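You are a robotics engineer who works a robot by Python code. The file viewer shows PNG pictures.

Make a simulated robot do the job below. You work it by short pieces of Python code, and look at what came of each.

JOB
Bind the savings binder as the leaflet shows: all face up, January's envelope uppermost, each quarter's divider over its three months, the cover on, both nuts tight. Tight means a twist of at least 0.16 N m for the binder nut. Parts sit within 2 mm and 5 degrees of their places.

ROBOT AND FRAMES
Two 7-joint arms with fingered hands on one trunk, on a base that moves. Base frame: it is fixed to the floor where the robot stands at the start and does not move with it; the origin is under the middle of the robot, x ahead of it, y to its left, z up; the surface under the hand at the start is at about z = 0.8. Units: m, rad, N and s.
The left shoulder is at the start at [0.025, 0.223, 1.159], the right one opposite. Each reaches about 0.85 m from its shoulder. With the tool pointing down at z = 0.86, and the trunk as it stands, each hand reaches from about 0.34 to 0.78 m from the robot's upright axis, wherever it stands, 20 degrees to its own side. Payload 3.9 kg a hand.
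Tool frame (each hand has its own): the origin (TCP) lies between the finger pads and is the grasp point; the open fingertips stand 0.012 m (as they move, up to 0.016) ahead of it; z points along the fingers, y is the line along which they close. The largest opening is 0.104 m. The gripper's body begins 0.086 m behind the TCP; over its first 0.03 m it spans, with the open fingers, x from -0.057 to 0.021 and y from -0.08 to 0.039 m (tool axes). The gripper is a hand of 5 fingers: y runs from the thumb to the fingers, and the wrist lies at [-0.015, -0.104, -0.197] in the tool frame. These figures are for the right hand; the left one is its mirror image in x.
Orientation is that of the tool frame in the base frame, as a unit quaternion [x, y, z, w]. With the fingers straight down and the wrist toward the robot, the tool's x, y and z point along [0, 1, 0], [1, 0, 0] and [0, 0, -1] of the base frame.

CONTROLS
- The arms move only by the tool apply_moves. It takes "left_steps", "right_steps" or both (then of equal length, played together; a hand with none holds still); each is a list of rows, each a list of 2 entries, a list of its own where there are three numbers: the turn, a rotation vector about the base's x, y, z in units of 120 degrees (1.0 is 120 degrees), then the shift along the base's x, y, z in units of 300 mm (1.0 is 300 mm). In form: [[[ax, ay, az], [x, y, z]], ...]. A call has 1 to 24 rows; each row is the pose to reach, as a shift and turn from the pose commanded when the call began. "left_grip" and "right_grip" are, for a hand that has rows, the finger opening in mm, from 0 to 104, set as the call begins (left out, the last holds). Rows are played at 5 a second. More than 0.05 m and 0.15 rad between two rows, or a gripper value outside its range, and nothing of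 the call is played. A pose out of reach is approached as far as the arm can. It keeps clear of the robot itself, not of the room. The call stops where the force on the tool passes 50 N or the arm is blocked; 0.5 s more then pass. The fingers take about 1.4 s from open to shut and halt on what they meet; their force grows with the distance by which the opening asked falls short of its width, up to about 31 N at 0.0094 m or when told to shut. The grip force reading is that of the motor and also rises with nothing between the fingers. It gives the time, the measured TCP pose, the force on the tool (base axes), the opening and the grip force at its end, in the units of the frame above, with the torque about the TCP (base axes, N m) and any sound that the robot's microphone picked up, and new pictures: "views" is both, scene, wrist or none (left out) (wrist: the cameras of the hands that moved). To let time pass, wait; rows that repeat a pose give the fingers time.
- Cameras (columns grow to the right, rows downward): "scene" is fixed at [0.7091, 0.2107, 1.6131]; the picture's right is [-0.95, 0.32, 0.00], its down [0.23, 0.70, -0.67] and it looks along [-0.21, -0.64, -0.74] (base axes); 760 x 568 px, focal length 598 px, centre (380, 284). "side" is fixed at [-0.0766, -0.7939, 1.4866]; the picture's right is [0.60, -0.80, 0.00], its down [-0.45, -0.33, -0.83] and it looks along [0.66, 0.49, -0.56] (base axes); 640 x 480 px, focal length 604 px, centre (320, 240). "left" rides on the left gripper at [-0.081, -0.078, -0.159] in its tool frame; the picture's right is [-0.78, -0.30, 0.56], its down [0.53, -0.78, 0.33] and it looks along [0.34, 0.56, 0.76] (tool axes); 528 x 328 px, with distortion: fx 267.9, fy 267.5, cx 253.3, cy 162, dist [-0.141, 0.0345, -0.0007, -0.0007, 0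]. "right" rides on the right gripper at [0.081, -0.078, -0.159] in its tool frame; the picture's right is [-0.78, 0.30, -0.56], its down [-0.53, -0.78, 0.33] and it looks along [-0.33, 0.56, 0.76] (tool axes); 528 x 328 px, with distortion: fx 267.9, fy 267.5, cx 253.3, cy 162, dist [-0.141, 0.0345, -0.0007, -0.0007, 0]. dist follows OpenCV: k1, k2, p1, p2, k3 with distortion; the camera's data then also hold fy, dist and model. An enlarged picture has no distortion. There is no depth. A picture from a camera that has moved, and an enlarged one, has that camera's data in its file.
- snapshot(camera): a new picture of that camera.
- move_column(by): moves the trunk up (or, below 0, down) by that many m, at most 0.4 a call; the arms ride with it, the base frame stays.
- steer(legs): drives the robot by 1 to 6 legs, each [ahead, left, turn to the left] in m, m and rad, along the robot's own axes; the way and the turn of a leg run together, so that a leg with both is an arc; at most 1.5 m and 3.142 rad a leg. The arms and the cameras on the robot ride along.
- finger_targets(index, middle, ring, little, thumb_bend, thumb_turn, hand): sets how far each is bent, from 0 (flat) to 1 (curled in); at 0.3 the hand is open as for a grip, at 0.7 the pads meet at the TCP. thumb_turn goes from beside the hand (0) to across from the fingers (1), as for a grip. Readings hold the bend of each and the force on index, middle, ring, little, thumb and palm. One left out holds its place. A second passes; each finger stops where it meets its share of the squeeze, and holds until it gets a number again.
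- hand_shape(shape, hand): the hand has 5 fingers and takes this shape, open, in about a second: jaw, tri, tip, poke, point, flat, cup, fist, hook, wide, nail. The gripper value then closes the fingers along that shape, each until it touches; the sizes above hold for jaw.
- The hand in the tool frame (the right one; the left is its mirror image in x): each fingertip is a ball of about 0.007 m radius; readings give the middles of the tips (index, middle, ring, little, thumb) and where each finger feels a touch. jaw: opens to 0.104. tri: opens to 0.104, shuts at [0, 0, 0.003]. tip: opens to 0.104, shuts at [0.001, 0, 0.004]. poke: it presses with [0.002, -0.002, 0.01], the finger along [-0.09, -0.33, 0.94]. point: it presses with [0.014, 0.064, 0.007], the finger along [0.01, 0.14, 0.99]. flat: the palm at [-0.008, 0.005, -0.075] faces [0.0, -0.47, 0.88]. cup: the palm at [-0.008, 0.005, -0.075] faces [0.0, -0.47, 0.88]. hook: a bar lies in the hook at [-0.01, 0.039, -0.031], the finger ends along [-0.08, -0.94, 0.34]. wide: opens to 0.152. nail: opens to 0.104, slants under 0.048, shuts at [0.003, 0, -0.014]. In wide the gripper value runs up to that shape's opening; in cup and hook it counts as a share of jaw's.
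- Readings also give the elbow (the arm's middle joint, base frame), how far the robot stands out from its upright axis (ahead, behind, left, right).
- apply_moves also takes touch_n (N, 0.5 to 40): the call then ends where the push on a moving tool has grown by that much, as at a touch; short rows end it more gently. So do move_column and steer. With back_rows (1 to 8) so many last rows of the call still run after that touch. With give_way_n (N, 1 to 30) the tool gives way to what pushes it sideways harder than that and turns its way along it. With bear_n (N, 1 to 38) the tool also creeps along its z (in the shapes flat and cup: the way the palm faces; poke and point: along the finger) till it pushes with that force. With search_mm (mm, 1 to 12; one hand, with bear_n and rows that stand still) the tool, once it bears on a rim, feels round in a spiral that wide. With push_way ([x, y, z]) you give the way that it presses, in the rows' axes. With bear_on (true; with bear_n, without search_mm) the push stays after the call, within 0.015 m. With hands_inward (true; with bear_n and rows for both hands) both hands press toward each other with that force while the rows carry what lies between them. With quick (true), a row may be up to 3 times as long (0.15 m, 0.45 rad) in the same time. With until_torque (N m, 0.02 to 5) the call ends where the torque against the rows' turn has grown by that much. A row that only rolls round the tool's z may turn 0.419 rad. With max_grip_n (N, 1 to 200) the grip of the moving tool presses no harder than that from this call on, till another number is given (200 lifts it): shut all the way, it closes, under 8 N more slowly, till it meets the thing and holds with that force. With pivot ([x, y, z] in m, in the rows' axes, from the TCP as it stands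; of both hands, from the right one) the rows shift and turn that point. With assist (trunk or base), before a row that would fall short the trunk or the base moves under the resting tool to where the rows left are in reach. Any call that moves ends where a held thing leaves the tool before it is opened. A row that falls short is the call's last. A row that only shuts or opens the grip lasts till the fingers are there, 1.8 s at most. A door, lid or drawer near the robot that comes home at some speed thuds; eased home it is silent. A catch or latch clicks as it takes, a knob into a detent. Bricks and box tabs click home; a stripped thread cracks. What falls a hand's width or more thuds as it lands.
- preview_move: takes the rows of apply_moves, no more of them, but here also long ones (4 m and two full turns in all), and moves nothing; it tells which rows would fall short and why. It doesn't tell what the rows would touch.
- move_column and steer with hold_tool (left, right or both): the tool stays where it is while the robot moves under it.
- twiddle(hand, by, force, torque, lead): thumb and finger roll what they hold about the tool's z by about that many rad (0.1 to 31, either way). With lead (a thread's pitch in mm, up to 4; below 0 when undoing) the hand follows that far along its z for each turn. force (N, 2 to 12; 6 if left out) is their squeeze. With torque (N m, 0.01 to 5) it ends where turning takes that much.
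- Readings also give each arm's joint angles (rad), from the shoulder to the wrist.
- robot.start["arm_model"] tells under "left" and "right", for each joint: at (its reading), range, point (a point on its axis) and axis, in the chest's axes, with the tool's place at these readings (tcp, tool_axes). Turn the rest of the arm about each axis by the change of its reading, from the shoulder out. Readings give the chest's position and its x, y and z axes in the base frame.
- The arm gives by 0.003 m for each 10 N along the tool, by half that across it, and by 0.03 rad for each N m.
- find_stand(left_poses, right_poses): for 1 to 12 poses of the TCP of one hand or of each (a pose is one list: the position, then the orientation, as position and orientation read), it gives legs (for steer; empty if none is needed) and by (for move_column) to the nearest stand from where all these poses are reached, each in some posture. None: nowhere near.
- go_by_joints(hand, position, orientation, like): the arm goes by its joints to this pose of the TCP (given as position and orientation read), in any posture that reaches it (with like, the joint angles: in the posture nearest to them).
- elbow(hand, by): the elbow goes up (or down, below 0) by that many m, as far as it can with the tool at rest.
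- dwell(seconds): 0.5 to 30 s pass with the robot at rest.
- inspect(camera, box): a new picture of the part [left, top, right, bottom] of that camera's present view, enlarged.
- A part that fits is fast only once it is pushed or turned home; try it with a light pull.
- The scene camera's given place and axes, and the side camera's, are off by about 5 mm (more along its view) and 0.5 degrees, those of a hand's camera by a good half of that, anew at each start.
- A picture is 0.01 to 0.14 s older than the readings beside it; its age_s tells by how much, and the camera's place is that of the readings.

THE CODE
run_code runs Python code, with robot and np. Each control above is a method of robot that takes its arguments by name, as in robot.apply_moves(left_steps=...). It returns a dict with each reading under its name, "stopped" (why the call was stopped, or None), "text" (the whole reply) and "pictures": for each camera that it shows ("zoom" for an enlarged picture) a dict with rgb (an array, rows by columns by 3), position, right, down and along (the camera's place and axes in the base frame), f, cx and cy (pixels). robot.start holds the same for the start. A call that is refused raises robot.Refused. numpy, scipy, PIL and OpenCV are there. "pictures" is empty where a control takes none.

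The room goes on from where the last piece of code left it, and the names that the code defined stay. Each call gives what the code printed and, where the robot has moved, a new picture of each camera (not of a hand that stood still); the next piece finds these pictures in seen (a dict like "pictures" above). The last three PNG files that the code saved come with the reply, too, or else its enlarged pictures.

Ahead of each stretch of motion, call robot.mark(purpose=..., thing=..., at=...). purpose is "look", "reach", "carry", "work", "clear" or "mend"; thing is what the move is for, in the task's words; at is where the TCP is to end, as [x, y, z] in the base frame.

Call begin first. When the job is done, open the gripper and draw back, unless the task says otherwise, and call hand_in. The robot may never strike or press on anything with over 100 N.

Request:
begin()

```text
The code runs in /workdir/runs/start0.
time_s: 0.0
left_position: [0.5026, -0.0388, 1.1726]
left_orientation: [0.707, 0.708, 0.0, 0.0]
left_force: [-0.1, 0.5, -0.3]
left_torque: [-0.01, 0.02, -0.01]
left_opening: 0.1036
left_grip_force: 0.0
left_shape: jaw
left_bend: [0.3, 0.3, 0.3, 0.3, 0.3, 0.97]
left_finger forces: [0.0, 0.0, 0.1, 0.1, 0.0, 0.1]
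left_fingertips: [[-0.0062, 0.0577, 0.0037], [0.0104, 0.0589, 0.0034], [0.0272, 0.0598, -0.0001], [0.0424, 0.0569, -0.0189], [0.0, -0.0592, 0.0029]]
left_joint angles: [1.93, 0.157, -1.288, 1.475, 1.213, -1.752, 1.239]
left_elbow: [0.3337, 0.2557, 1.2631]
right_position: [0.349, -0.4159, 1.144]
right_orientation: [0.707, 0.707, 0.001, -0.001]
right_force: [0.6, -0.3, -0.5]
right_torque: [0.03, -0.02, 0.0]
right_opening: 0.1035
right_grip_force: 0.1
right_shape: jaw
right_bend: [0.3, 0.3, 0.3, 0.3, 0.3, 0.97]
right_finger forces: [0.1, 0.0, 0.0, 0.1, 0.0, 0.0]
right_fingertips: [[0.0057, 0.0578, 0.002], [-0.0112, 0.0587, 0.0034], [-0.0276, 0.0597, -0.0006], [-0.043, 0.0571, -0.0187], [0.0005, -0.0588, 0.0024]]
right_joint angles: [0.545, 1.428, 0.298, 2.091, 1.518, -1.768, 0.482]
right_elbow: [0.0609, -0.55, 1.1331]
trunk travel left (down, up): [-0.275, 0.116]
robot x, y, heading: [0.0007, 0.0015, -0.001]
stands out: [0.578, 0.381, 0.321, 0.62]
chest position: [-0.0148, -0.0023, 1.1591]
chest axes: [[0.9987, 0.0001, -0.051], [0.0, 1.0, 0.0021], [0.051, -0.0021, 0.9987]]
at 0 s; pictures: scene, right, left, side
```

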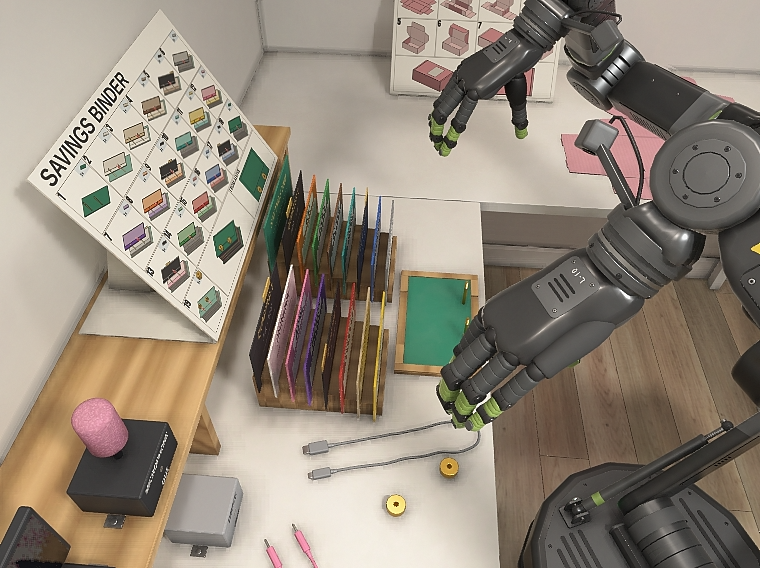

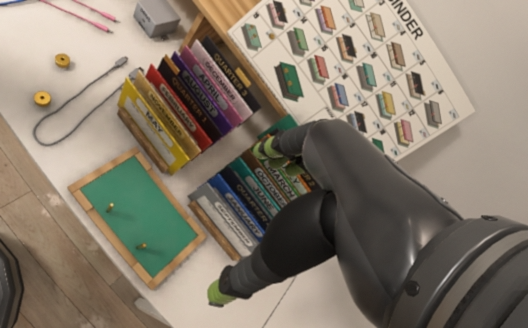

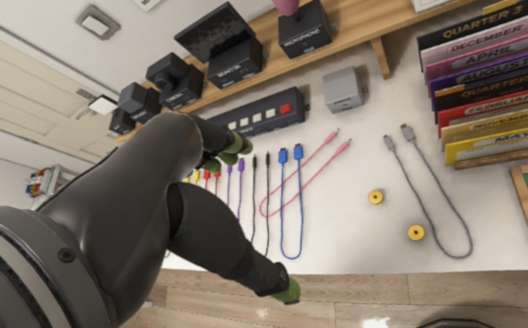

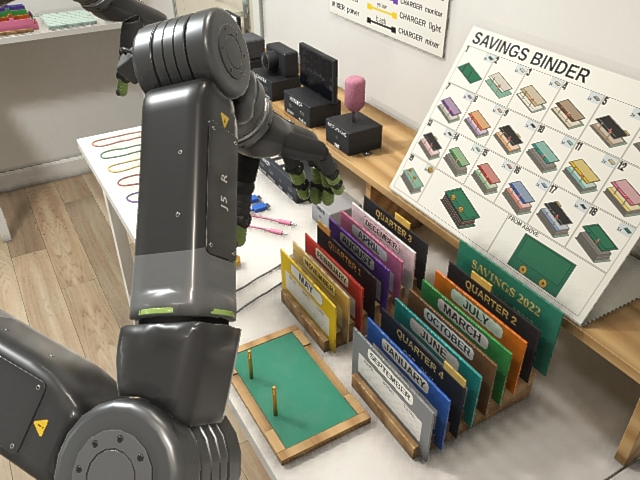

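```python
from PIL import Image
import os
print(robot.start.keys())
for k,v in robot.start['pictures'].items():
    print(k,{a:b for a,b in v.items() if a!='rgb'})
print(robot.start['arm_model'])
def insp(cam,box,name=None):
    r=robot.inspect(camera=cam,box=box)
    z=r['pictures']['zoom']
    print({a:(b if a!='rgb' else b.shape) for a,b in z.items()})
    if name: Image.fromarray(z['rgb']).save(name)
    return z
z=insp('side',[385,20,640,330],'a.png')
z=insp('side',[270,190,570,470],'b.png')
z=insp('scene',[240,140,500,430],'c.png')
```

```text
dict_keys(['stopped', 'text', 'time_s', 'left_position', 'left_orientation', 'left_force', 'left_torque', 'left_opening', 'left_grip_force', 'left_shape', 'left_bend', 'left_finger forces', 'left_fingertips', 'left_joint angles', 'left_elbow', 'right_position', 'right_orientation', 'right_force', 'right_torque', 'right_opening', 'right_grip_force', 'right_shape', 'right_bend', 'right_finger forces', 'right_fingertips', 'right_joint angles', 'right_elbow', 'trunk travel left (down, up)', 'robot x, y, heading', 'stands out', 'chest position', 'chest axes', 'pictures', 'arm_model'])
scene {'position': array([0.7091, 0.2107, 1.6131]), 'right': array([-0.9489,  0.3155,  0.    ]), 'down': array([ 0.2331,  0.701 , -0.674 ]), 'along': array([-0.2126, -0.6396, -0.7387]), 'f': 598.1, 'cx': 380.0, 'cy': 284.0, 'age_s': 0.053}
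right {'position': array([ 0.2691, -0.3368,  1.3038]), 'right': array([ 0.296 , -0.7773,  0.5551]), 'down': array([-0.7771, -0.534 , -0.3332]), 'along': array([ 0.5553, -0.3328, -0.7621]), 'f': 267.9, 'cx': 253.3, 'cy': 162.0, 'fy': 267.5, 'dist': array([-0.141 ,  0.0345, -0.0007, -0.0007,  0.    ]), 'model': 'radial', 'age_s': 0.041}
left {'position': array([ 0.4246, -0.1207,  1.3317]), 'right': array([-0.2947, -0.7759, -0.5578]), 'down': array([-0.7776,  0.534 , -0.3318]), 'along': array([ 0.5553,  0.3359, -0.7607]), 'f': 267.9, 'cx': 253.3, 'cy': 162.0, 'fy': 267.5, 'dist': array([-0.141 ,  0.0345, -0.0007, -0.0007,  0.    ]), 'model': 'radial', 'age_s': 0.05}
side {'position': array([-0.0766, -0.7939,  1.4866]), 'right': array([ 0.5953, -0.8035,  0.    ]), 'down': array([-0.4515, -0.3345, -0.8272]), 'along': array([ 0.6646,  0.4924, -0.5619]), 'f': 604.2, 'cx': 320.0, 'cy': 240.0, 'age_s': 0.032}
{'left': {'at': [1.93068, 0.15725, -1.2884, 1.4755, 1.21335, -1.75283, 1.23936], 'range': [[-1.15192, 2.96706], [-0.40143, 2.56563], [-2.56563, 2.56563], [0.03491, 2.51327], [-2.86234, 2.86234], [-2.00713, 2.00713], [-3.00197, 3.00197]], 'point': [[0.0392, 0.156, 0.0003], [0.0392, 0.2255, 0.0001], [0.13, 0.241, 0.0343], [0.3428, 0.2581, 0.1205], [0.3737, 0.1732, 0.1604], [0.4004, -0.0178, 0.2319], [0.4357, -0.0179, 0.1897]], 'axis': [[-0.0001, -1.0, 0.0021], [-0.3528, 0.002, 0.9357], [-0.9242, -0.1573, -0.3481], [0.3796, -0.2772, -0.8826], [-0.13, 0.9286, -0.3476], [-0.7252, -0.3281, -0.6053], [-0.6415, 0.0024, 0.7672]], 'slides': [False, False, False, False, False, False, False], 'tcp': [0.5147, -0.0334, 0.0403], 'tool_axes': [[-0.0006, 1.0, -0.0036], [0.9987, 0.0008, 0.0506], [0.0506, -0.0036, -0.9987]]}, 'right': {'at': [0.54454, 1.4275, 0.2988, 2.09125, 1.51809, -1.76767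, 0.48241], 'range': [[-1.15192, 2.96706], [-0.40143, 2.56563], [-2.56563, 2.56563], [0.03491, 2.51327], [-2.86234, 2.86234], [-2.00713, 2.00713], [-3.00197, 3.00197]], 'point': [[0.0391, -0.1511, 0.0009], [0.0391, -0.2206, 0.0011], [0.0464, -0.3179, -0.0107], [0.0767, -0.5457, -0.0233], [0.1369, -0.5191, 0.0503], [0.2482, -0.4251, 0.1954], [0.2835, -0.4252, 0.1533]], 'axis': [[-0.0001, -1.0, 0.0021], [-0.855, -0.001, -0.5186], [0.0739, -0.99, -0.12], [-0.7423, -0.135, 0.6564], [0.5411, 0.4571, 0.7059], [0.3556, -0.885, 0.3005], [0.6416, -0.0027, -0.7671]], 'slides': [False, False, False, False, False, False, False], 'tcp': [0.3625, -0.4107, 0.0037], 'tool_axes': [[0.0003, 1.0, -0.0033], [0.9987, -0.0001, 0.0508], [0.0508, -0.0033, -0.9987]]}}
{'position': array([-0.0766, -0.7939,  1.4866]), 'right': array([ 0.5953, -0.8035,  0.    ]), 'down': array([-0.4515, -0.3345, -0.8272]), 'along': array([ 0.6646,  0.4924, -0.5619]), 'f': 935.6, 'cx': 144.5, 'cy': 340.6, 'age_s': 0.032, 'rgb': (480, 640, 3)}
{'position': array([-0.0766, -0.7939,  1.4866]), 'right': array([ 0.5953, -0.8035,  0.    ]), 'down': array([-0.4515, -0.3345, -0.8272]), 'along': array([ 0.6646,  0.4924, -0.5619]), 'f': 1035.8, 'cx': 148.6, 'cy': 85.7, 'age_s': 0.032, 'rgb': (480, 640, 3)}
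{'position': array([0.7091, 0.2107, 1.6131]), 'right': array([-0.9489,  0.3155,  0.    ]), 'down': array([ 0.2331,  0.701 , -0.674 ]), 'along': array([-0.2126, -0.6396, -0.7387]), 'f': 1171.5, 'cx': 399.6, 'cy': 282.0, 'age_s': 0.053, 'rgb': (568, 760, 3)}
at 0 s; pictures: a.png, b.png, c.png
```

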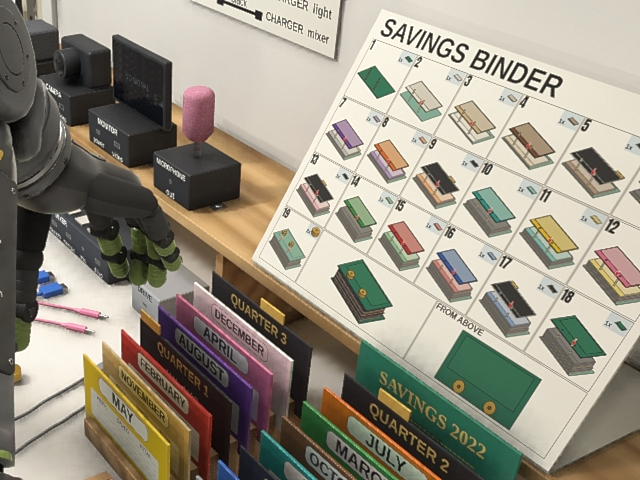

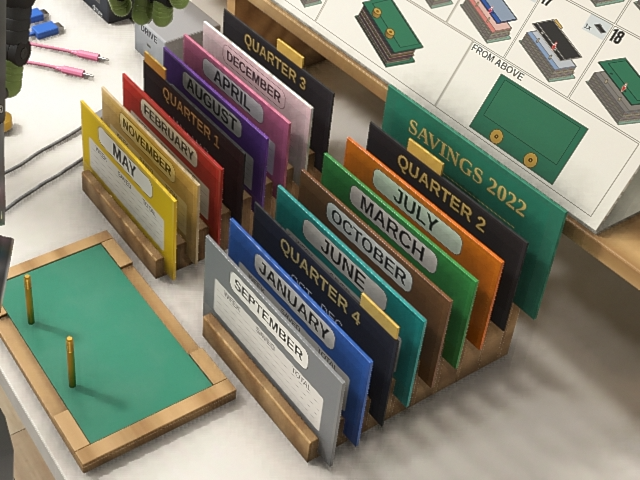

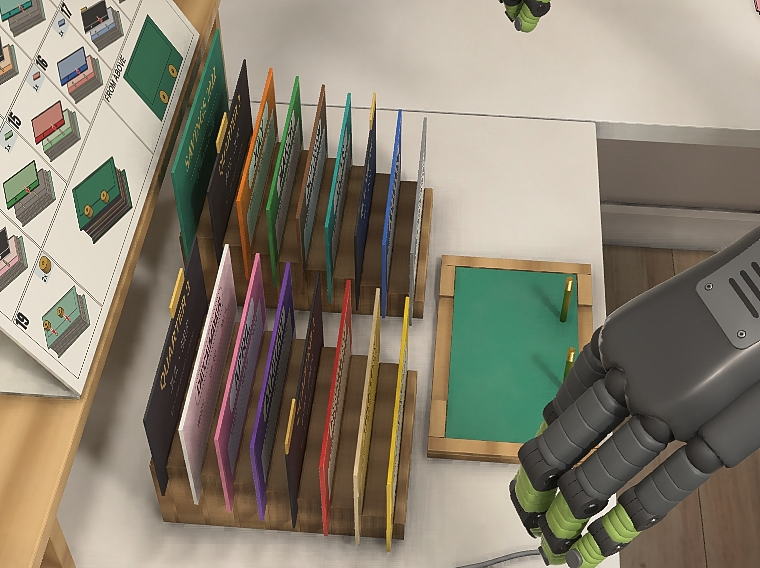

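```python
z=insp('side',[425,40,545,130],'a.png')
z=insp('side',[520,70,640,160],'b.png')
z=insp('side',[390,120,510,230],'c.png')
```

```text
{'position': array([-0.0766, -0.7939,  1.4866]), 'right': array([ 0.5953, -0.8035,  0.    ]), 'down': array([-0.4515, -0.3345, -0.8272]), 'along': array([ 0.6646,  0.4924, -0.5619]), 'f': 3222.6, 'cx': -560.0, 'cy': 1066.7, 'age_s': 0.032, 'rgb': (480, 640, 3)}
{'position': array([-0.0766, -0.7939,  1.4866]), 'right': array([ 0.5953, -0.8035,  0.    ]), 'down': array([-0.4515, -0.3345, -0.8272]), 'along': array([ 0.6646,  0.4924, -0.5619]), 'f': 3222.6, 'cx': -1066.7, 'cy': 906.7, 'age_s': 0.032, 'rgb': (480, 640, 3)}
{'position': array([-0.0766, -0.7939,  1.4866]), 'right': array([ 0.5953, -0.8035,  0.    ]), 'down': array([-0.4515, -0.3345, -0.8272]), 'along': array([ 0.6646,  0.4924, -0.5619]), 'f': 2636.7, 'cx': -247.3, 'cy': 523.6, 'age_s': 0.032, 'rgb': (480, 640, 3)}
at 0 s; pictures: a.png, b.png, c.png
```

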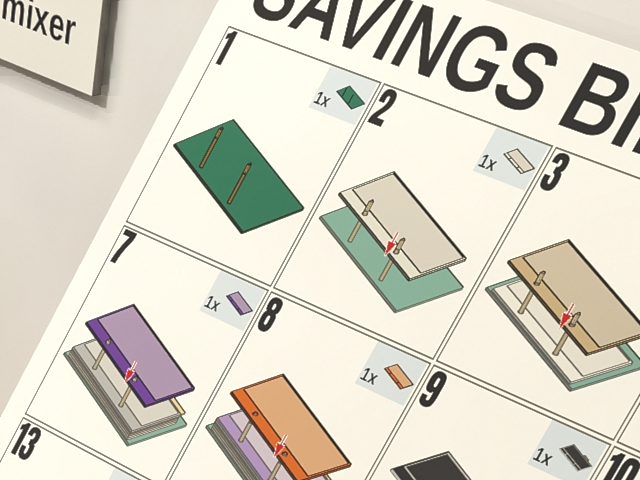

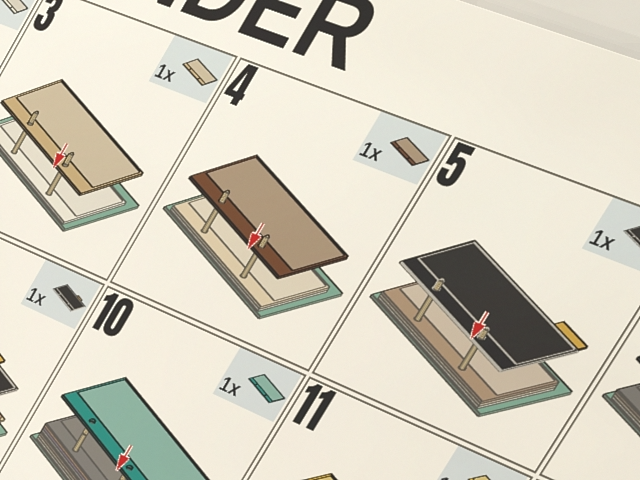

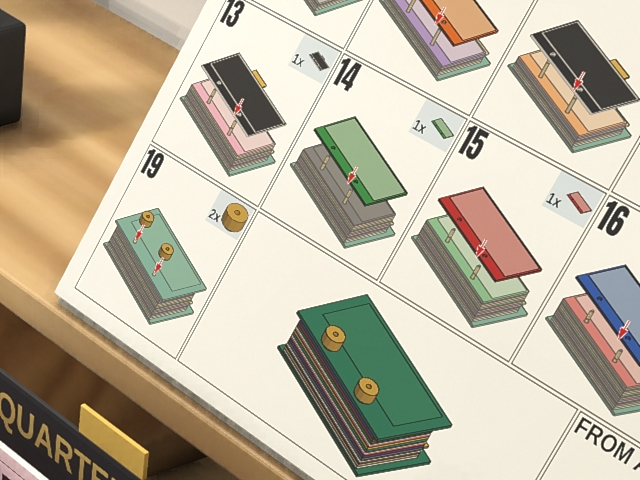

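```python
z=insp('side',[490,150,640,310],'a.png')
z=insp('side',[220,320,380,470],'b.png')
z=insp('right',[50,130,230,300],'c.png')
```

```text
{'position': array([-0.0766, -0.7939,  1.4866]), 'right': array([ 0.5953, -0.8035,  0.    ]), 'down': array([-0.4515, -0.3345, -0.8272]), 'along': array([ 0.6646,  0.4924, -0.5619]), 'f': 1812.7, 'cx': -320.0, 'cy': 270.0, 'age_s': 0.032, 'rgb': (480, 640, 3)}
{'position': array([-0.0766, -0.7939,  1.4866]), 'right': array([ 0.5953, -0.8035,  0.    ]), 'down': array([-0.4515, -0.3345, -0.8272]), 'along': array([ 0.6646,  0.4924, -0.5619]), 'f': 1933.6, 'cx': 384.0, 'cy': -256.0, 'age_s': 0.032, 'rgb': (480, 640, 3)}
{'position': array([ 0.2691, -0.3368,  1.3038]), 'right': array([ 0.296 , -0.7773,  0.5551]), 'down': array([-0.7771, -0.534 , -0.3332]), 'along': array([ 0.5553, -0.3328, -0.7621]), 'f': 462.2, 'cx': 481.1, 'cy': 59.7, 'age_s': 0.041, 'rgb': (328, 528, 3)}
at 0 s; pictures: a.png, b.png, c.png
```

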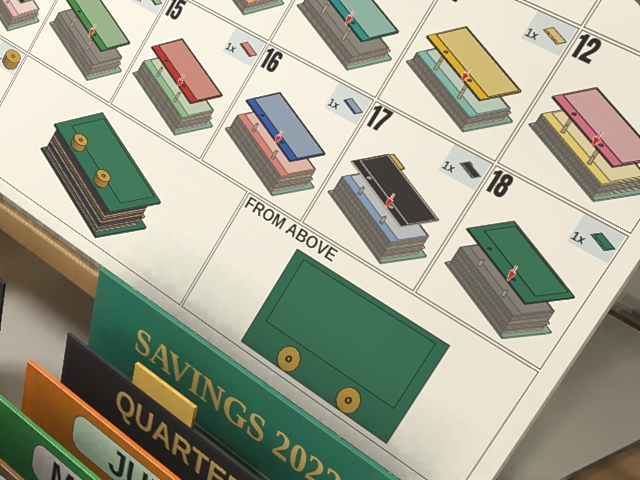

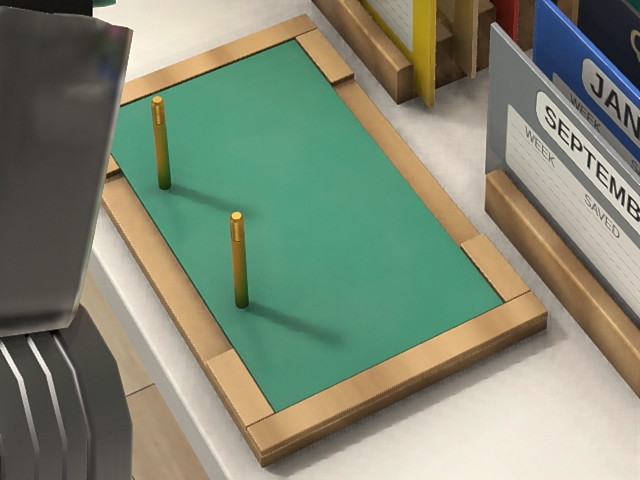

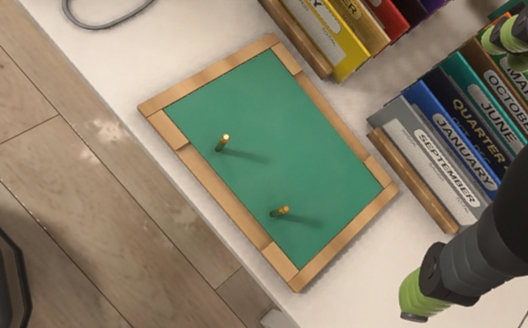

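```python
import cv2, pickle
Z={}
def insp(cam,box,name=None,key=None):
    r=robot.inspect(camera=cam,box=box)
    z=r['pictures']['zoom']
    if name: Image.fromarray(z['rgb']).save(name)
    if key: Z[key]=z
    return z
z=insp('scene',[380,262,500,382],'a.png','s_jig')
z=insp('scene',[245,255,405,425],'b.png','s_L')
z=insp('scene',[255,145,415,315],'c.png','s_R')
```

```text
at 0 s; pictures: a.png, b.png, c.png
```

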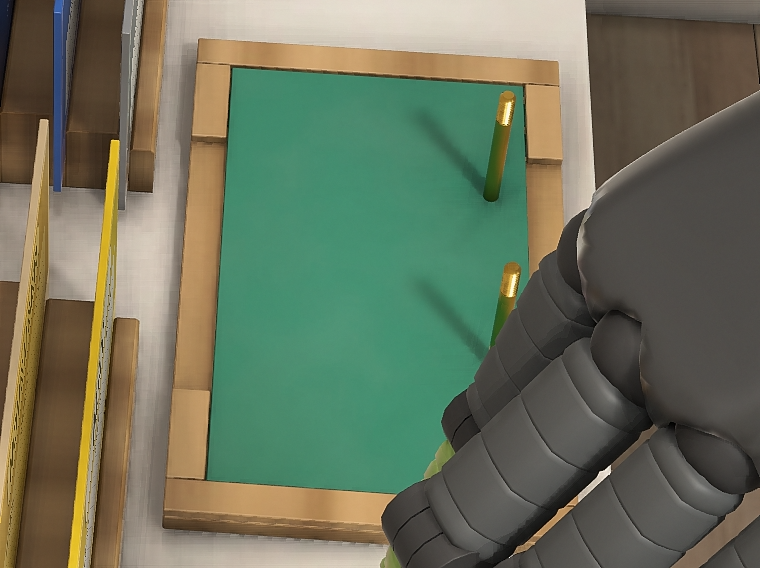

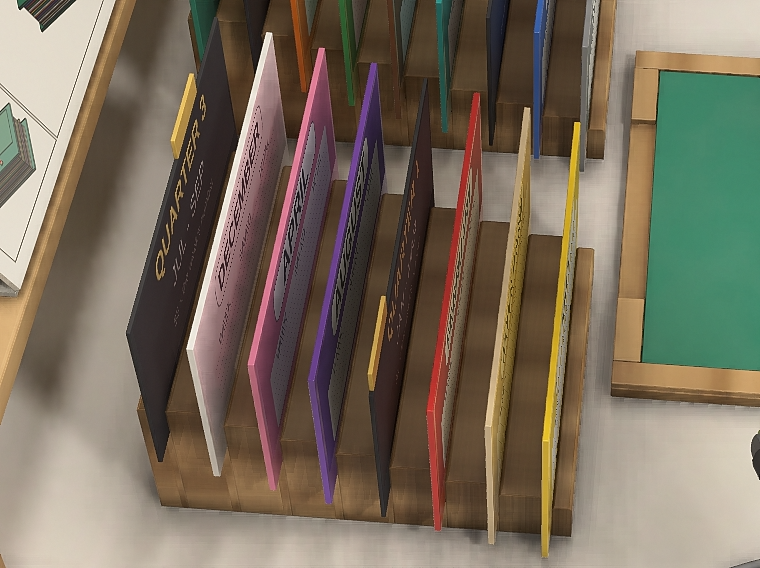

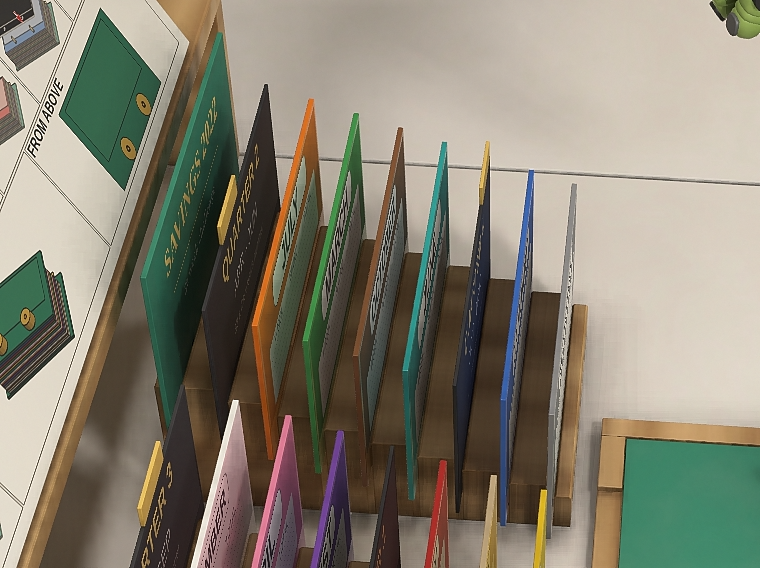

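```python
z=insp('side',[225,320,380,470],'a.png','d_jig')
z=insp('side',[270,190,440,360],'b.png','d_L')
z=insp('side',[345,235,565,470],'c.png','d_R')
```

```text
at 0 s; pictures: a.png, b.png, c.png
```

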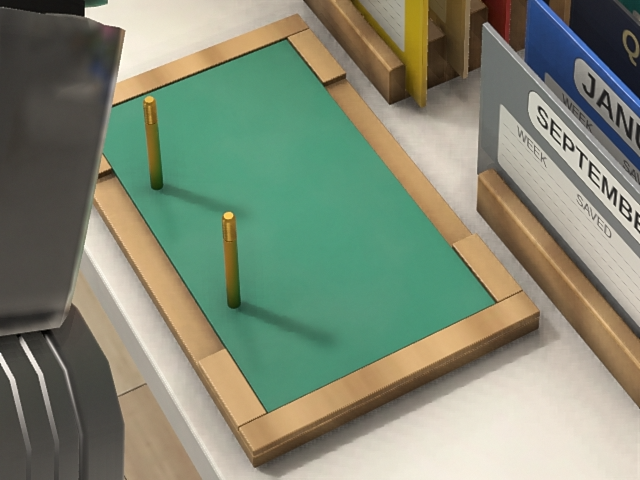

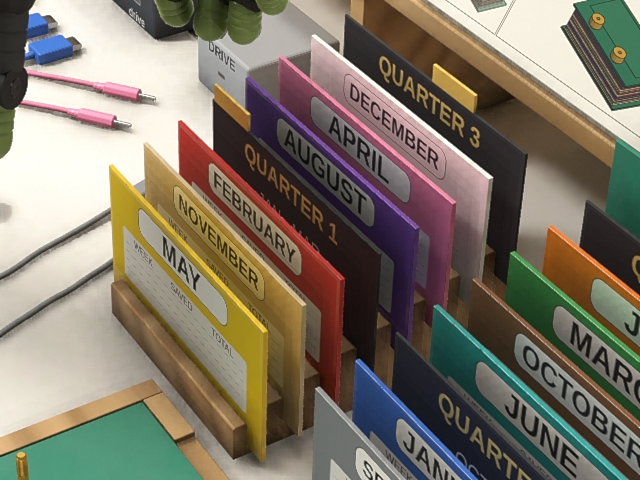

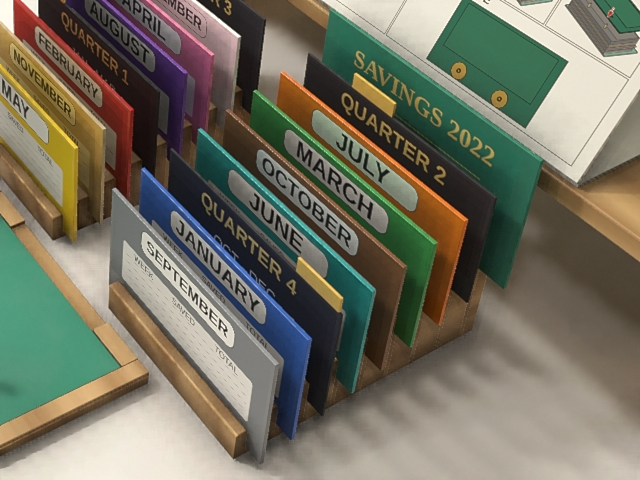

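```python
from scipy.spatial.transform import Rotation as Rot
np.set_printoptions(precision=4,suppress=True,linewidth=160)
def ray(c,uv):
    u,v=uv
    if 'dist' in c and c.get('dist') is not None:
        K=np.array([[c['f'],0,c['cx']],[0,c.get('fy',c['f']),c['cy']],[0,0,1]])
        x,y=cv2.undistortPoints(np.array([[[u,v]]],float),K,np.array(c['dist']))[0,0]
    else:
        x=(u-c['cx'])/c['f']; y=(v-c['cy'])/c['f']
    d=np.array(c['right'])*x+np.array(c['down'])*y+np.array(c['along'])
    return np.array(c['position']),d/np.linalg.norm(d)
def tri(*obs):
    A=np.zeros((3,3));b=np.zeros(3);rs=[]
    for c,uv in obs:
        o,d=ray(c,uv);M=np.eye(3)-np.outer(d,d);A+=M;b+=M@o;rs.append((o,M))
    p=np.linalg.solve(A,b)
    return p,[round(float(np.linalg.norm(M@(p-o))),4) for o,M in rs]
def onz(c,uv,z):
    o,d=ray(c,uv);return o+d*(z-o[2])/d[2]
def proj(c,P):
    P=np.atleast_2d(P)-np.array(c['position'])
    x=P@np.array(c['right']);y=P@np.array(c['down']);z=P@np.array(c['along'])
    x=x/z;y=y/z
    if 'dist' in c and c.get('dist') is not None:
        k1,k2,p1,p2,k3=c['dist'];r2=x*x+y*y;s=1+k1*r2+k2*r2*r2
        x,y=x*s+2*p1*x*y+p2*(r2+2*x*x),y*s+p1*(r2+2*y*y)+2*p2*x*y
    return np.c_[c['cx']+c['f']*x,c['cy']+c.get('fy',c['f'])*y]
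print('postR top',tri((Z['s_jig'],(507,95)),(Z['d_jig'],(229,215))))
print('postR base',tri((Z['s_jig'],(491,197)),(Z['d_jig'],(234,304))))
print('postL top',tri((Z['s_jig'],(512,267)),(Z['d_jig'],(150,100))))
print('cov farR',tri((Z['s_jig'],(232,67)),(Z['d_jig'],(495,303))))
print('cov nearR',tri((Z['s_jig'],(524,84)),(Z['d_jig'],(267,412))))
print('cov farL',tri((Z['s_jig'],(207,481)),(Z['d_jig'],(288,38))))
print('jig farR',tri((Z['s_jig'],(199,39)),(Z['d_jig'],(539,310))))
print('jig nearR',tri((Z['s_jig'],(559,60)),(Z['d_jig'],(252,450))))
print('jig farL',tri((Z['s_jig'],(164,511)),(Z['d_jig'],(298,15))))
L={'May':[(577,123),(546,431),(265,327),(111,166)],
'Nov':[(527,108),(489,426),(304,303),(146,143)],
'Feb':[(477,93),(430,410),(343,279),(180,121)],
'Q1':[(425,80),(372,392),(379,251),(215,101)],
'Aug':[(373,63),(312,380),(417,227),(247,78)],
'Apr':[(323,48),(252,364),(454,202),(280,57)],
'Dec':[(270,33),(191,348),(491,178),(313,35)],
'Q3':[(217,19),(129,333),(526,154),(346,14)]}
for k,(sr,sl,dr,dl) in L.items():
    print(k,tri((Z['s_L'],sr),(Z['d_L'],dr)),tri((Z['s_L'],sl),(Z['d_L'],dl)))
Rr={'Sep':[(574,184),(551,416),(278,362),(113,188)],
'Jan':[(531,170),(503,400),(310,336),(142,168)],
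'Q4':[(487,156),(456,386),(342,312),(171,149)],
'Jun':[(445,142),(406,371),(374,287),(199,129)],
'Oct':[(401,128),(357,356),(405,264),(226,110)],
'Mar':[(356,113),(307,341),(436,242),(253,90)],
'Jul':[(311,99),(256,326),(466,219),(280,72)],
'Q2':[(266,85),(205,311),(495,197),(307,54)],
'Cov':[(220,33),(145,277),(542,160),(331,10)]}
for k,(sr,sl,dr,dl) in Rr.items():
    print(k,tri((Z['s_R'],sr),(Z['d_R'],dr)),tri((Z['s_R'],sl),(Z['d_R'],dl)))
print('May botR',onz(Z['d_L'],(263,461),0.8))
```

```text
postR top (array([ 0.3465, -0.4031,  0.8538]), [0.0009, 0.0009])
postR base (array([ 0.3463, -0.4031,  0.7965]), [0.001, 0.001])
postL top (array([ 0.3778, -0.3291,  0.8534]), [0.0007, 0.0007])
cov farR (array([ 0.4161, -0.4966,  0.797 ]), [0.0015, 0.0015])
cov nearR (array([ 0.3107, -0.4515,  0.7976]), [0.0013, 0.0013])
cov farL (array([ 0.4936, -0.3148,  0.7975]), [0.0001, 0.0001])
jig farR (array([ 0.4237, -0.5146,  0.7978]), [0.0012, 0.0012])
jig nearR (array([ 0.2924, -0.4586,  0.7981]), [0.0014, 0.0014])
jig farL (array([ 0.5114, -0.3078,  0.7968]), [0.0006, 0.0006])
May (array([ 0.5003, -0.3962,  0.8907]), [0.0004, 0.0004]) (array([ 0.5681, -0.2341,  0.8905]), [0.0012, 0.0012])
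Nov (array([ 0.522 , -0.4066,  0.8981]), [0.0006, 0.0006]) (array([ 0.5921, -0.2411,  0.8967]), [0.0001, 0.0001])
Feb (array([ 0.5439, -0.417 ,  0.9055]), [0.0006, 0.0006]) (array([ 0.6144, -0.2509,  0.9051]), [0.0005, 0.0005])
Q1 (array([ 0.5669, -0.4251,  0.9141]), [0.0007, 0.0007]) (array([ 0.6359, -0.2619,  0.9129]), [0.0006, 0.0006])
Aug (array([ 0.5888, -0.4357,  0.9222]), [0.0011, 0.0011]) (array([ 0.6589, -0.2698,  0.9212]), [0.0007, 0.0007])
Apr (array([ 0.6104, -0.4453,  0.9305]), [0.0006, 0.0006]) (array([ 0.681 , -0.2795,  0.9294]), [0.0009, 0.0009])
Dec (array([ 0.6329, -0.4553,  0.9381]), [0.0007, 0.0007]) (array([ 0.7034, -0.289 ,  0.9381]), [0.0008, 0.0008])
Q3 (array([ 0.6552, -0.4644,  0.9458]), [0.0008, 0.0008]) (array([ 0.726 , -0.2985,  0.946 ]), [0.0007, 0.0007])
Sep (array([ 0.4098, -0.6106,  0.889 ]), [0.0005, 0.0005]) (array([ 0.4798, -0.4436,  0.8887]), [0.001, 0.001])
Jan (array([ 0.4323, -0.6197,  0.8978]), [0.0005, 0.0005]) (array([ 0.5017, -0.4537,  0.8974]), [0.0011, 0.0011])
Q4 (array([ 0.4546, -0.6295,  0.9057]), [0.0008, 0.0008]) (array([ 0.5234, -0.4635,  0.905 ]), [0.0006, 0.0006])
Jun (array([ 0.4765, -0.6388,  0.9145]), [0.0002, 0.0002]) (array([ 0.5459, -0.473 ,  0.9135]), [0.0008, 0.0008])
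Oct (array([ 0.4986, -0.6485,  0.9223]), [0.0003, 0.0003]) (array([ 0.5677, -0.4824,  0.9217]), [0.0011, 0.0011])
Mar (array([ 0.5207, -0.6588,  0.9301]), [0.0007, 0.0007]) (array([ 0.59  , -0.4915,  0.9304]), [0.0011, 0.0011])
Jul (array([ 0.5431, -0.6682,  0.9381]), [0.0008, 0.0008]) (array([ 0.6123, -0.5013,  0.938 ]), [0.0014, 0.0014])
Q2 (array([ 0.5651, -0.6776,  0.9459]), [0.0011, 0.0011]) (array([ 0.6345, -0.5112,  0.9458]), [0.0014, 0.0014])
Cov (array([ 0.584 , -0.6951,  0.9726]), [0.0008, 0.0008]) (array([ 0.6597, -0.5144,  0.9726]), [0.0011, 0.0011])
May botR [ 0.4928 -0.4012  0.8   ]
at 0 s; pictures: none, as the robot has not moved
```

```python
ang=np.deg2rad(-22.7)
U=np.array([np.cos(ang),np.sin(ang),0]);V=np.array([-np.sin(ang),np.cos(ang),0]);W=np.array([0,0,1.])
RT=np.c_[U,V,W]
def T(p): return np.asarray(p)@RT
def B(p): return np.asarray(p)@RT.T
for k,(sr,sl,dr,dl) in L.items():
    print(k,T(tri((Z['s_L'],sr),(Z['d_L'],dr))[0]),T(tri((Z['s_L'],sl),(Z['d_L'],dl))[0]))
for k,(sr,sl,dr,dl) in Rr.items():
    print(k,T(tri((Z['s_R'],sr),(Z['d_R'],dr))[0]),T(tri((Z['s_R'],sl),(Z['d_R'],dl))[0]))
S0=robot.start['pictures']
z=insp('scene',[60,300,320,568],'a.png','s_shelf')
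z=insp('scene',[420,150,760,568],'b.png','s_floor')
z=insp('side',[440,230,640,480],'c.png','d_shelf')
```

```text
May [ 0.6144 -0.1724  0.8907] [0.6144 0.0032 0.8905]
Nov [ 0.6385 -0.1736  0.8981] [0.6393 0.0061 0.8967]
Feb [ 0.6626 -0.1748  0.9055] [0.6636 0.0057 0.9051]
Q1 [ 0.687  -0.1734  0.9141] [0.6877 0.0038 0.9129]
Aug [ 0.7113 -0.1748  0.9222] [0.7119 0.0053 0.9212]
Apr [ 0.735  -0.1753  0.9305] [0.7361 0.0049 0.9294]
Dec [ 0.7596 -0.1758  0.9381] [0.7604 0.0049 0.9381]
Q3 [ 0.7837 -0.1756  0.9458] [0.785  0.0048 0.946 ]
Sep [ 0.6137 -0.4052  0.889 ] [ 0.6138 -0.2241  0.8887]
Jan [ 0.6379 -0.4049  0.8978] [ 0.6379 -0.2249  0.8974]
Q4 [ 0.6623 -0.4053  0.9057] [ 0.6617 -0.2257  0.905 ]
Jun [ 0.6861 -0.4054  0.9145] [ 0.6862 -0.2257  0.9135]
Oct [ 0.7102 -0.4059  0.9223] [ 0.7099 -0.226   0.9217]
Mar [ 0.7346 -0.4068  0.9301] [ 0.734  -0.2257  0.9304]
Jul [ 0.7589 -0.4069  0.9381] [ 0.7583 -0.2262  0.938 ]
Q2 [ 0.7828 -0.407   0.9459] [ 0.7826 -0.2267  0.9458]
Cov [ 0.807  -0.4158  0.9726] [ 0.8071 -0.22    0.9726]
at 0 s; pictures: a.png, b.png, c.png
```

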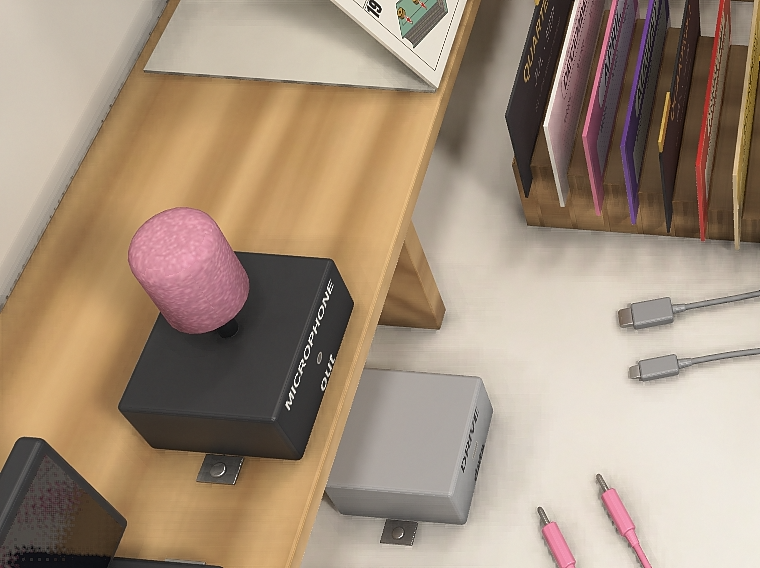

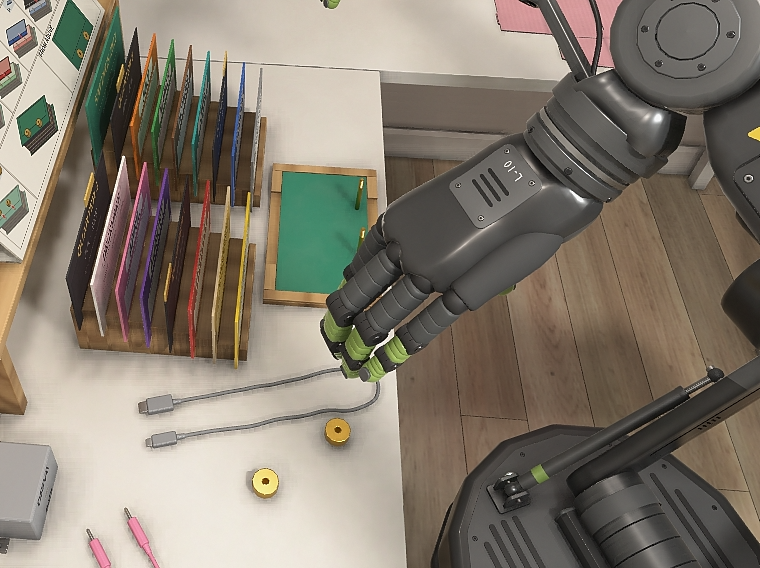

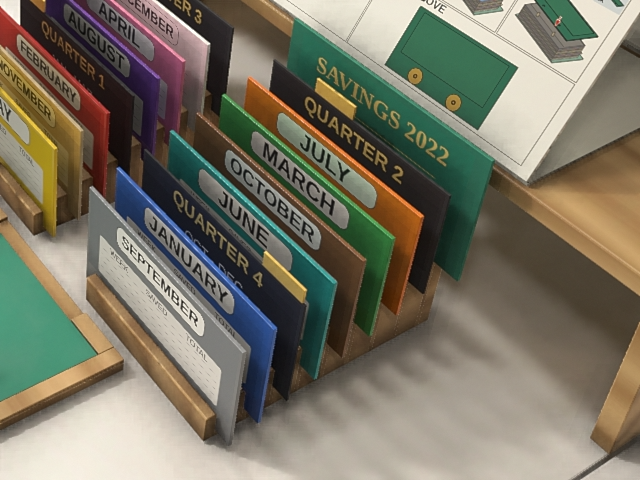

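```python
z=insp('scene',[370,440,480,530],'a.png','s_nuts')
z=insp('left',[300,20,528,270],'b.png','l_nuts')
z=insp('side',[290,130,450,260],'c.png','d_box')
```

```text
at 0 s; pictures: a.png, b.png, c.png
```

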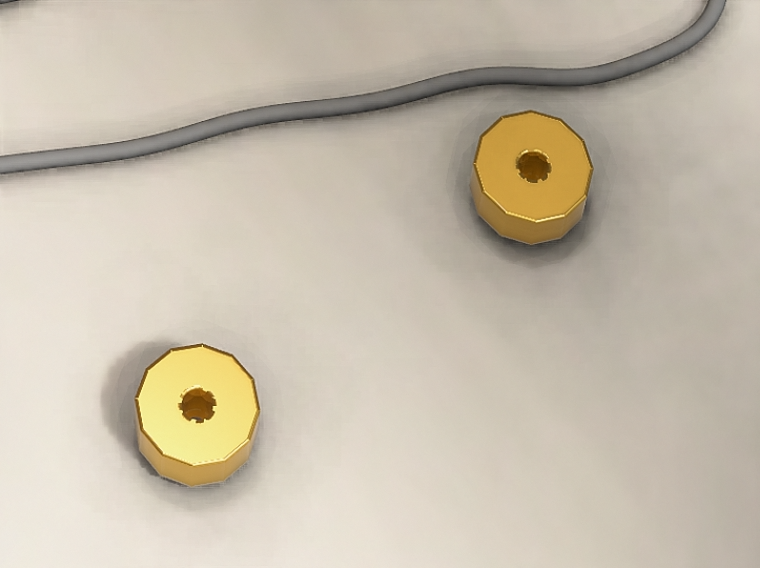

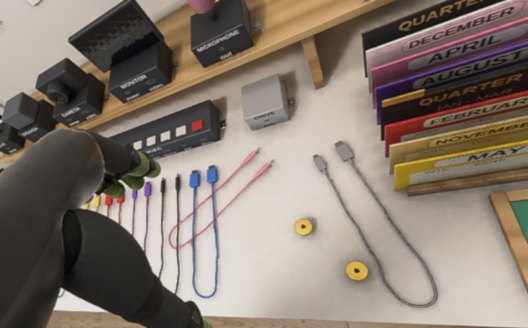

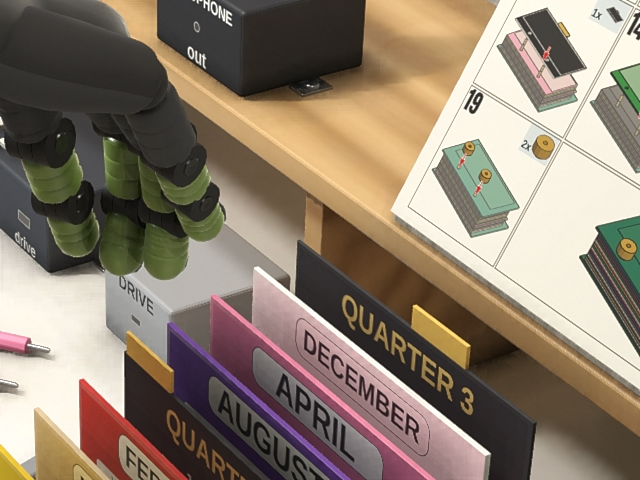

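```python
print('leaflet L corner',tri((Z['s_shelf'],(436,88)),(Z['d_box'],(393,213))), T(tri((Z['s_shelf'],(436,88)),(Z['d_box'],(393,213)))[0]))
print('drive top near right',T(tri((Z['s_shelf'],(482,377)),(Z['l_nuts'],(281,84)))[0]))
print('drive top near left',T(tri((Z['s_shelf'],(452,495)),(Z['d_box'],(106,270)))[0]))
print('leg foot',T(onz(Z['s_shelf'],(441,329),0.785)),T(onz(Z['s_shelf'],(445,312),0.785)))
for a,b in [((533,166),(357,270)),((197,404),(303,226))]:
    p,e=tri((Z['s_nuts'],a),(Z['l_nuts'],b));print('nut',p,T(p),e)
print('table corner',T(onz(Z['s_floor'],(380,70),0.785)),T(onz(Z['s_floor'],(407,560),0.785)))
print('table2 edge',T(onz(Z['s_floor'],(570,80),0.785)))
print('table2 foot',T(onz(Z['s_floor'],(700,190),0.0)))
print('right leg foot',T(onz(Z['d_shelf'],(612,455),0.785)),T(onz(Z['d_shelf'],(591,438),0.785)))
for zz in (0.15,0.25,0.3):
    print('base',zz,[onz(Z['s_floor'],p,zz)[:2] for p in [(432,560),(468,470),(500,440),(555,425),(620,430)]])
for zz in (0.92,0.93,0.94):
    print('shelf edge',zz,T(onz(Z['s_shelf'],(430,170),zz)),T(onz(Z['d_shelf'],(600,232),zz)))
print('rack foot',T(tri((Z['s_L'],(571,536)),(Z['l_nuts'],(409,195)))[0]))
print('May bottom',T(tri((Z['s_L'],(581,300)),(Z['d_L'],(263,461)))[0]))
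print('Sep bottom L', T(onz(Z['s_R'],(549,537),0.789)))
print('tool',Rot.from_quat(robot.start['right_orientation']).as_matrix())
```

```text
leaflet L corner (array([ 0.765 , -0.3282,  0.9537]), [0.0014, 0.0014]) [ 0.8324 -0.0076  0.9537]
drive top near right [0.7961 0.1309 0.8689]
drive top near left [0.7925 0.2027 0.8265]
leg foot [0.8427 0.0761 0.785 ] [0.8432 0.0632 0.785 ]
nut [ 0.4902 -0.1291  0.79  ] [0.502  0.0701 0.79  ] [0.0004, 0.0004]
nut [ 0.5828 -0.0995  0.7937] [0.5761 0.1331 0.7937] [0.0002, 0.0002]
table corner [ 0.4331 -0.5404  0.785 ] [0.4347 0.1967 0.785 ]
table2 edge [ 0.1388 -0.5383  0.785 ]
table2 foot [-0.5307 -1.0626  0.    ]
right leg foot [ 0.8383 -0.5443  0.785 ] [ 0.8375 -0.5279  0.785 ]
base 0.15 [array([ 0.2583, -0.1237]), array([ 0.1223, -0.2446]), array([ 0.0364, -0.2771]), array([-0.0792, -0.2705]), array([-0.1911, -0.2226])]
base 0.25 [array([ 0.2891, -0.1009]), array([ 0.1624, -0.2135]), array([ 0.0823, -0.2438]), array([-0.0253, -0.2376]), array([-0.1296, -0.193 ])]
base 0.3 [array([ 0.3045, -0.0895]), array([ 0.1825, -0.1979]), array([ 0.1053, -0.2271]), array([ 0.0016, -0.2212]), array([-0.0988, -0.1782])]
shelf edge 0.92 [0.834  0.0322 0.92  ] [ 0.8676 -0.4691  0.92  ]
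shelf edge 0.93 [0.8303 0.0385 0.93  ] [ 0.8564 -0.4742  0.93  ]
shelf edge 0.94 [0.8265 0.0448 0.94  ] [ 0.8453 -0.4794  0.94  ]
rack foot [ 0.6075 -0.0151  0.7762]
May bottom [ 0.6169 -0.157   0.7735]
Sep bottom L [ 0.6154 -0.2296  0.789 ]
tool [[ 0.      1.      0.    ]
 [ 1.      0.      0.0028]
 [ 0.0028  0.     -1.    ]]
at 0 s; pictures: none, as the robot has not moved
```

```python
z=insp('right',[0,130,330,328],'a.png','r_floor')
z=insp('side',[0,130,330,480],'b.png','d_floor')
z=insp('scene',[470,150,760,420],'c.png','s_floor2')
```

```text
at 0 s; pictures: a.png, b.png, c.png
```

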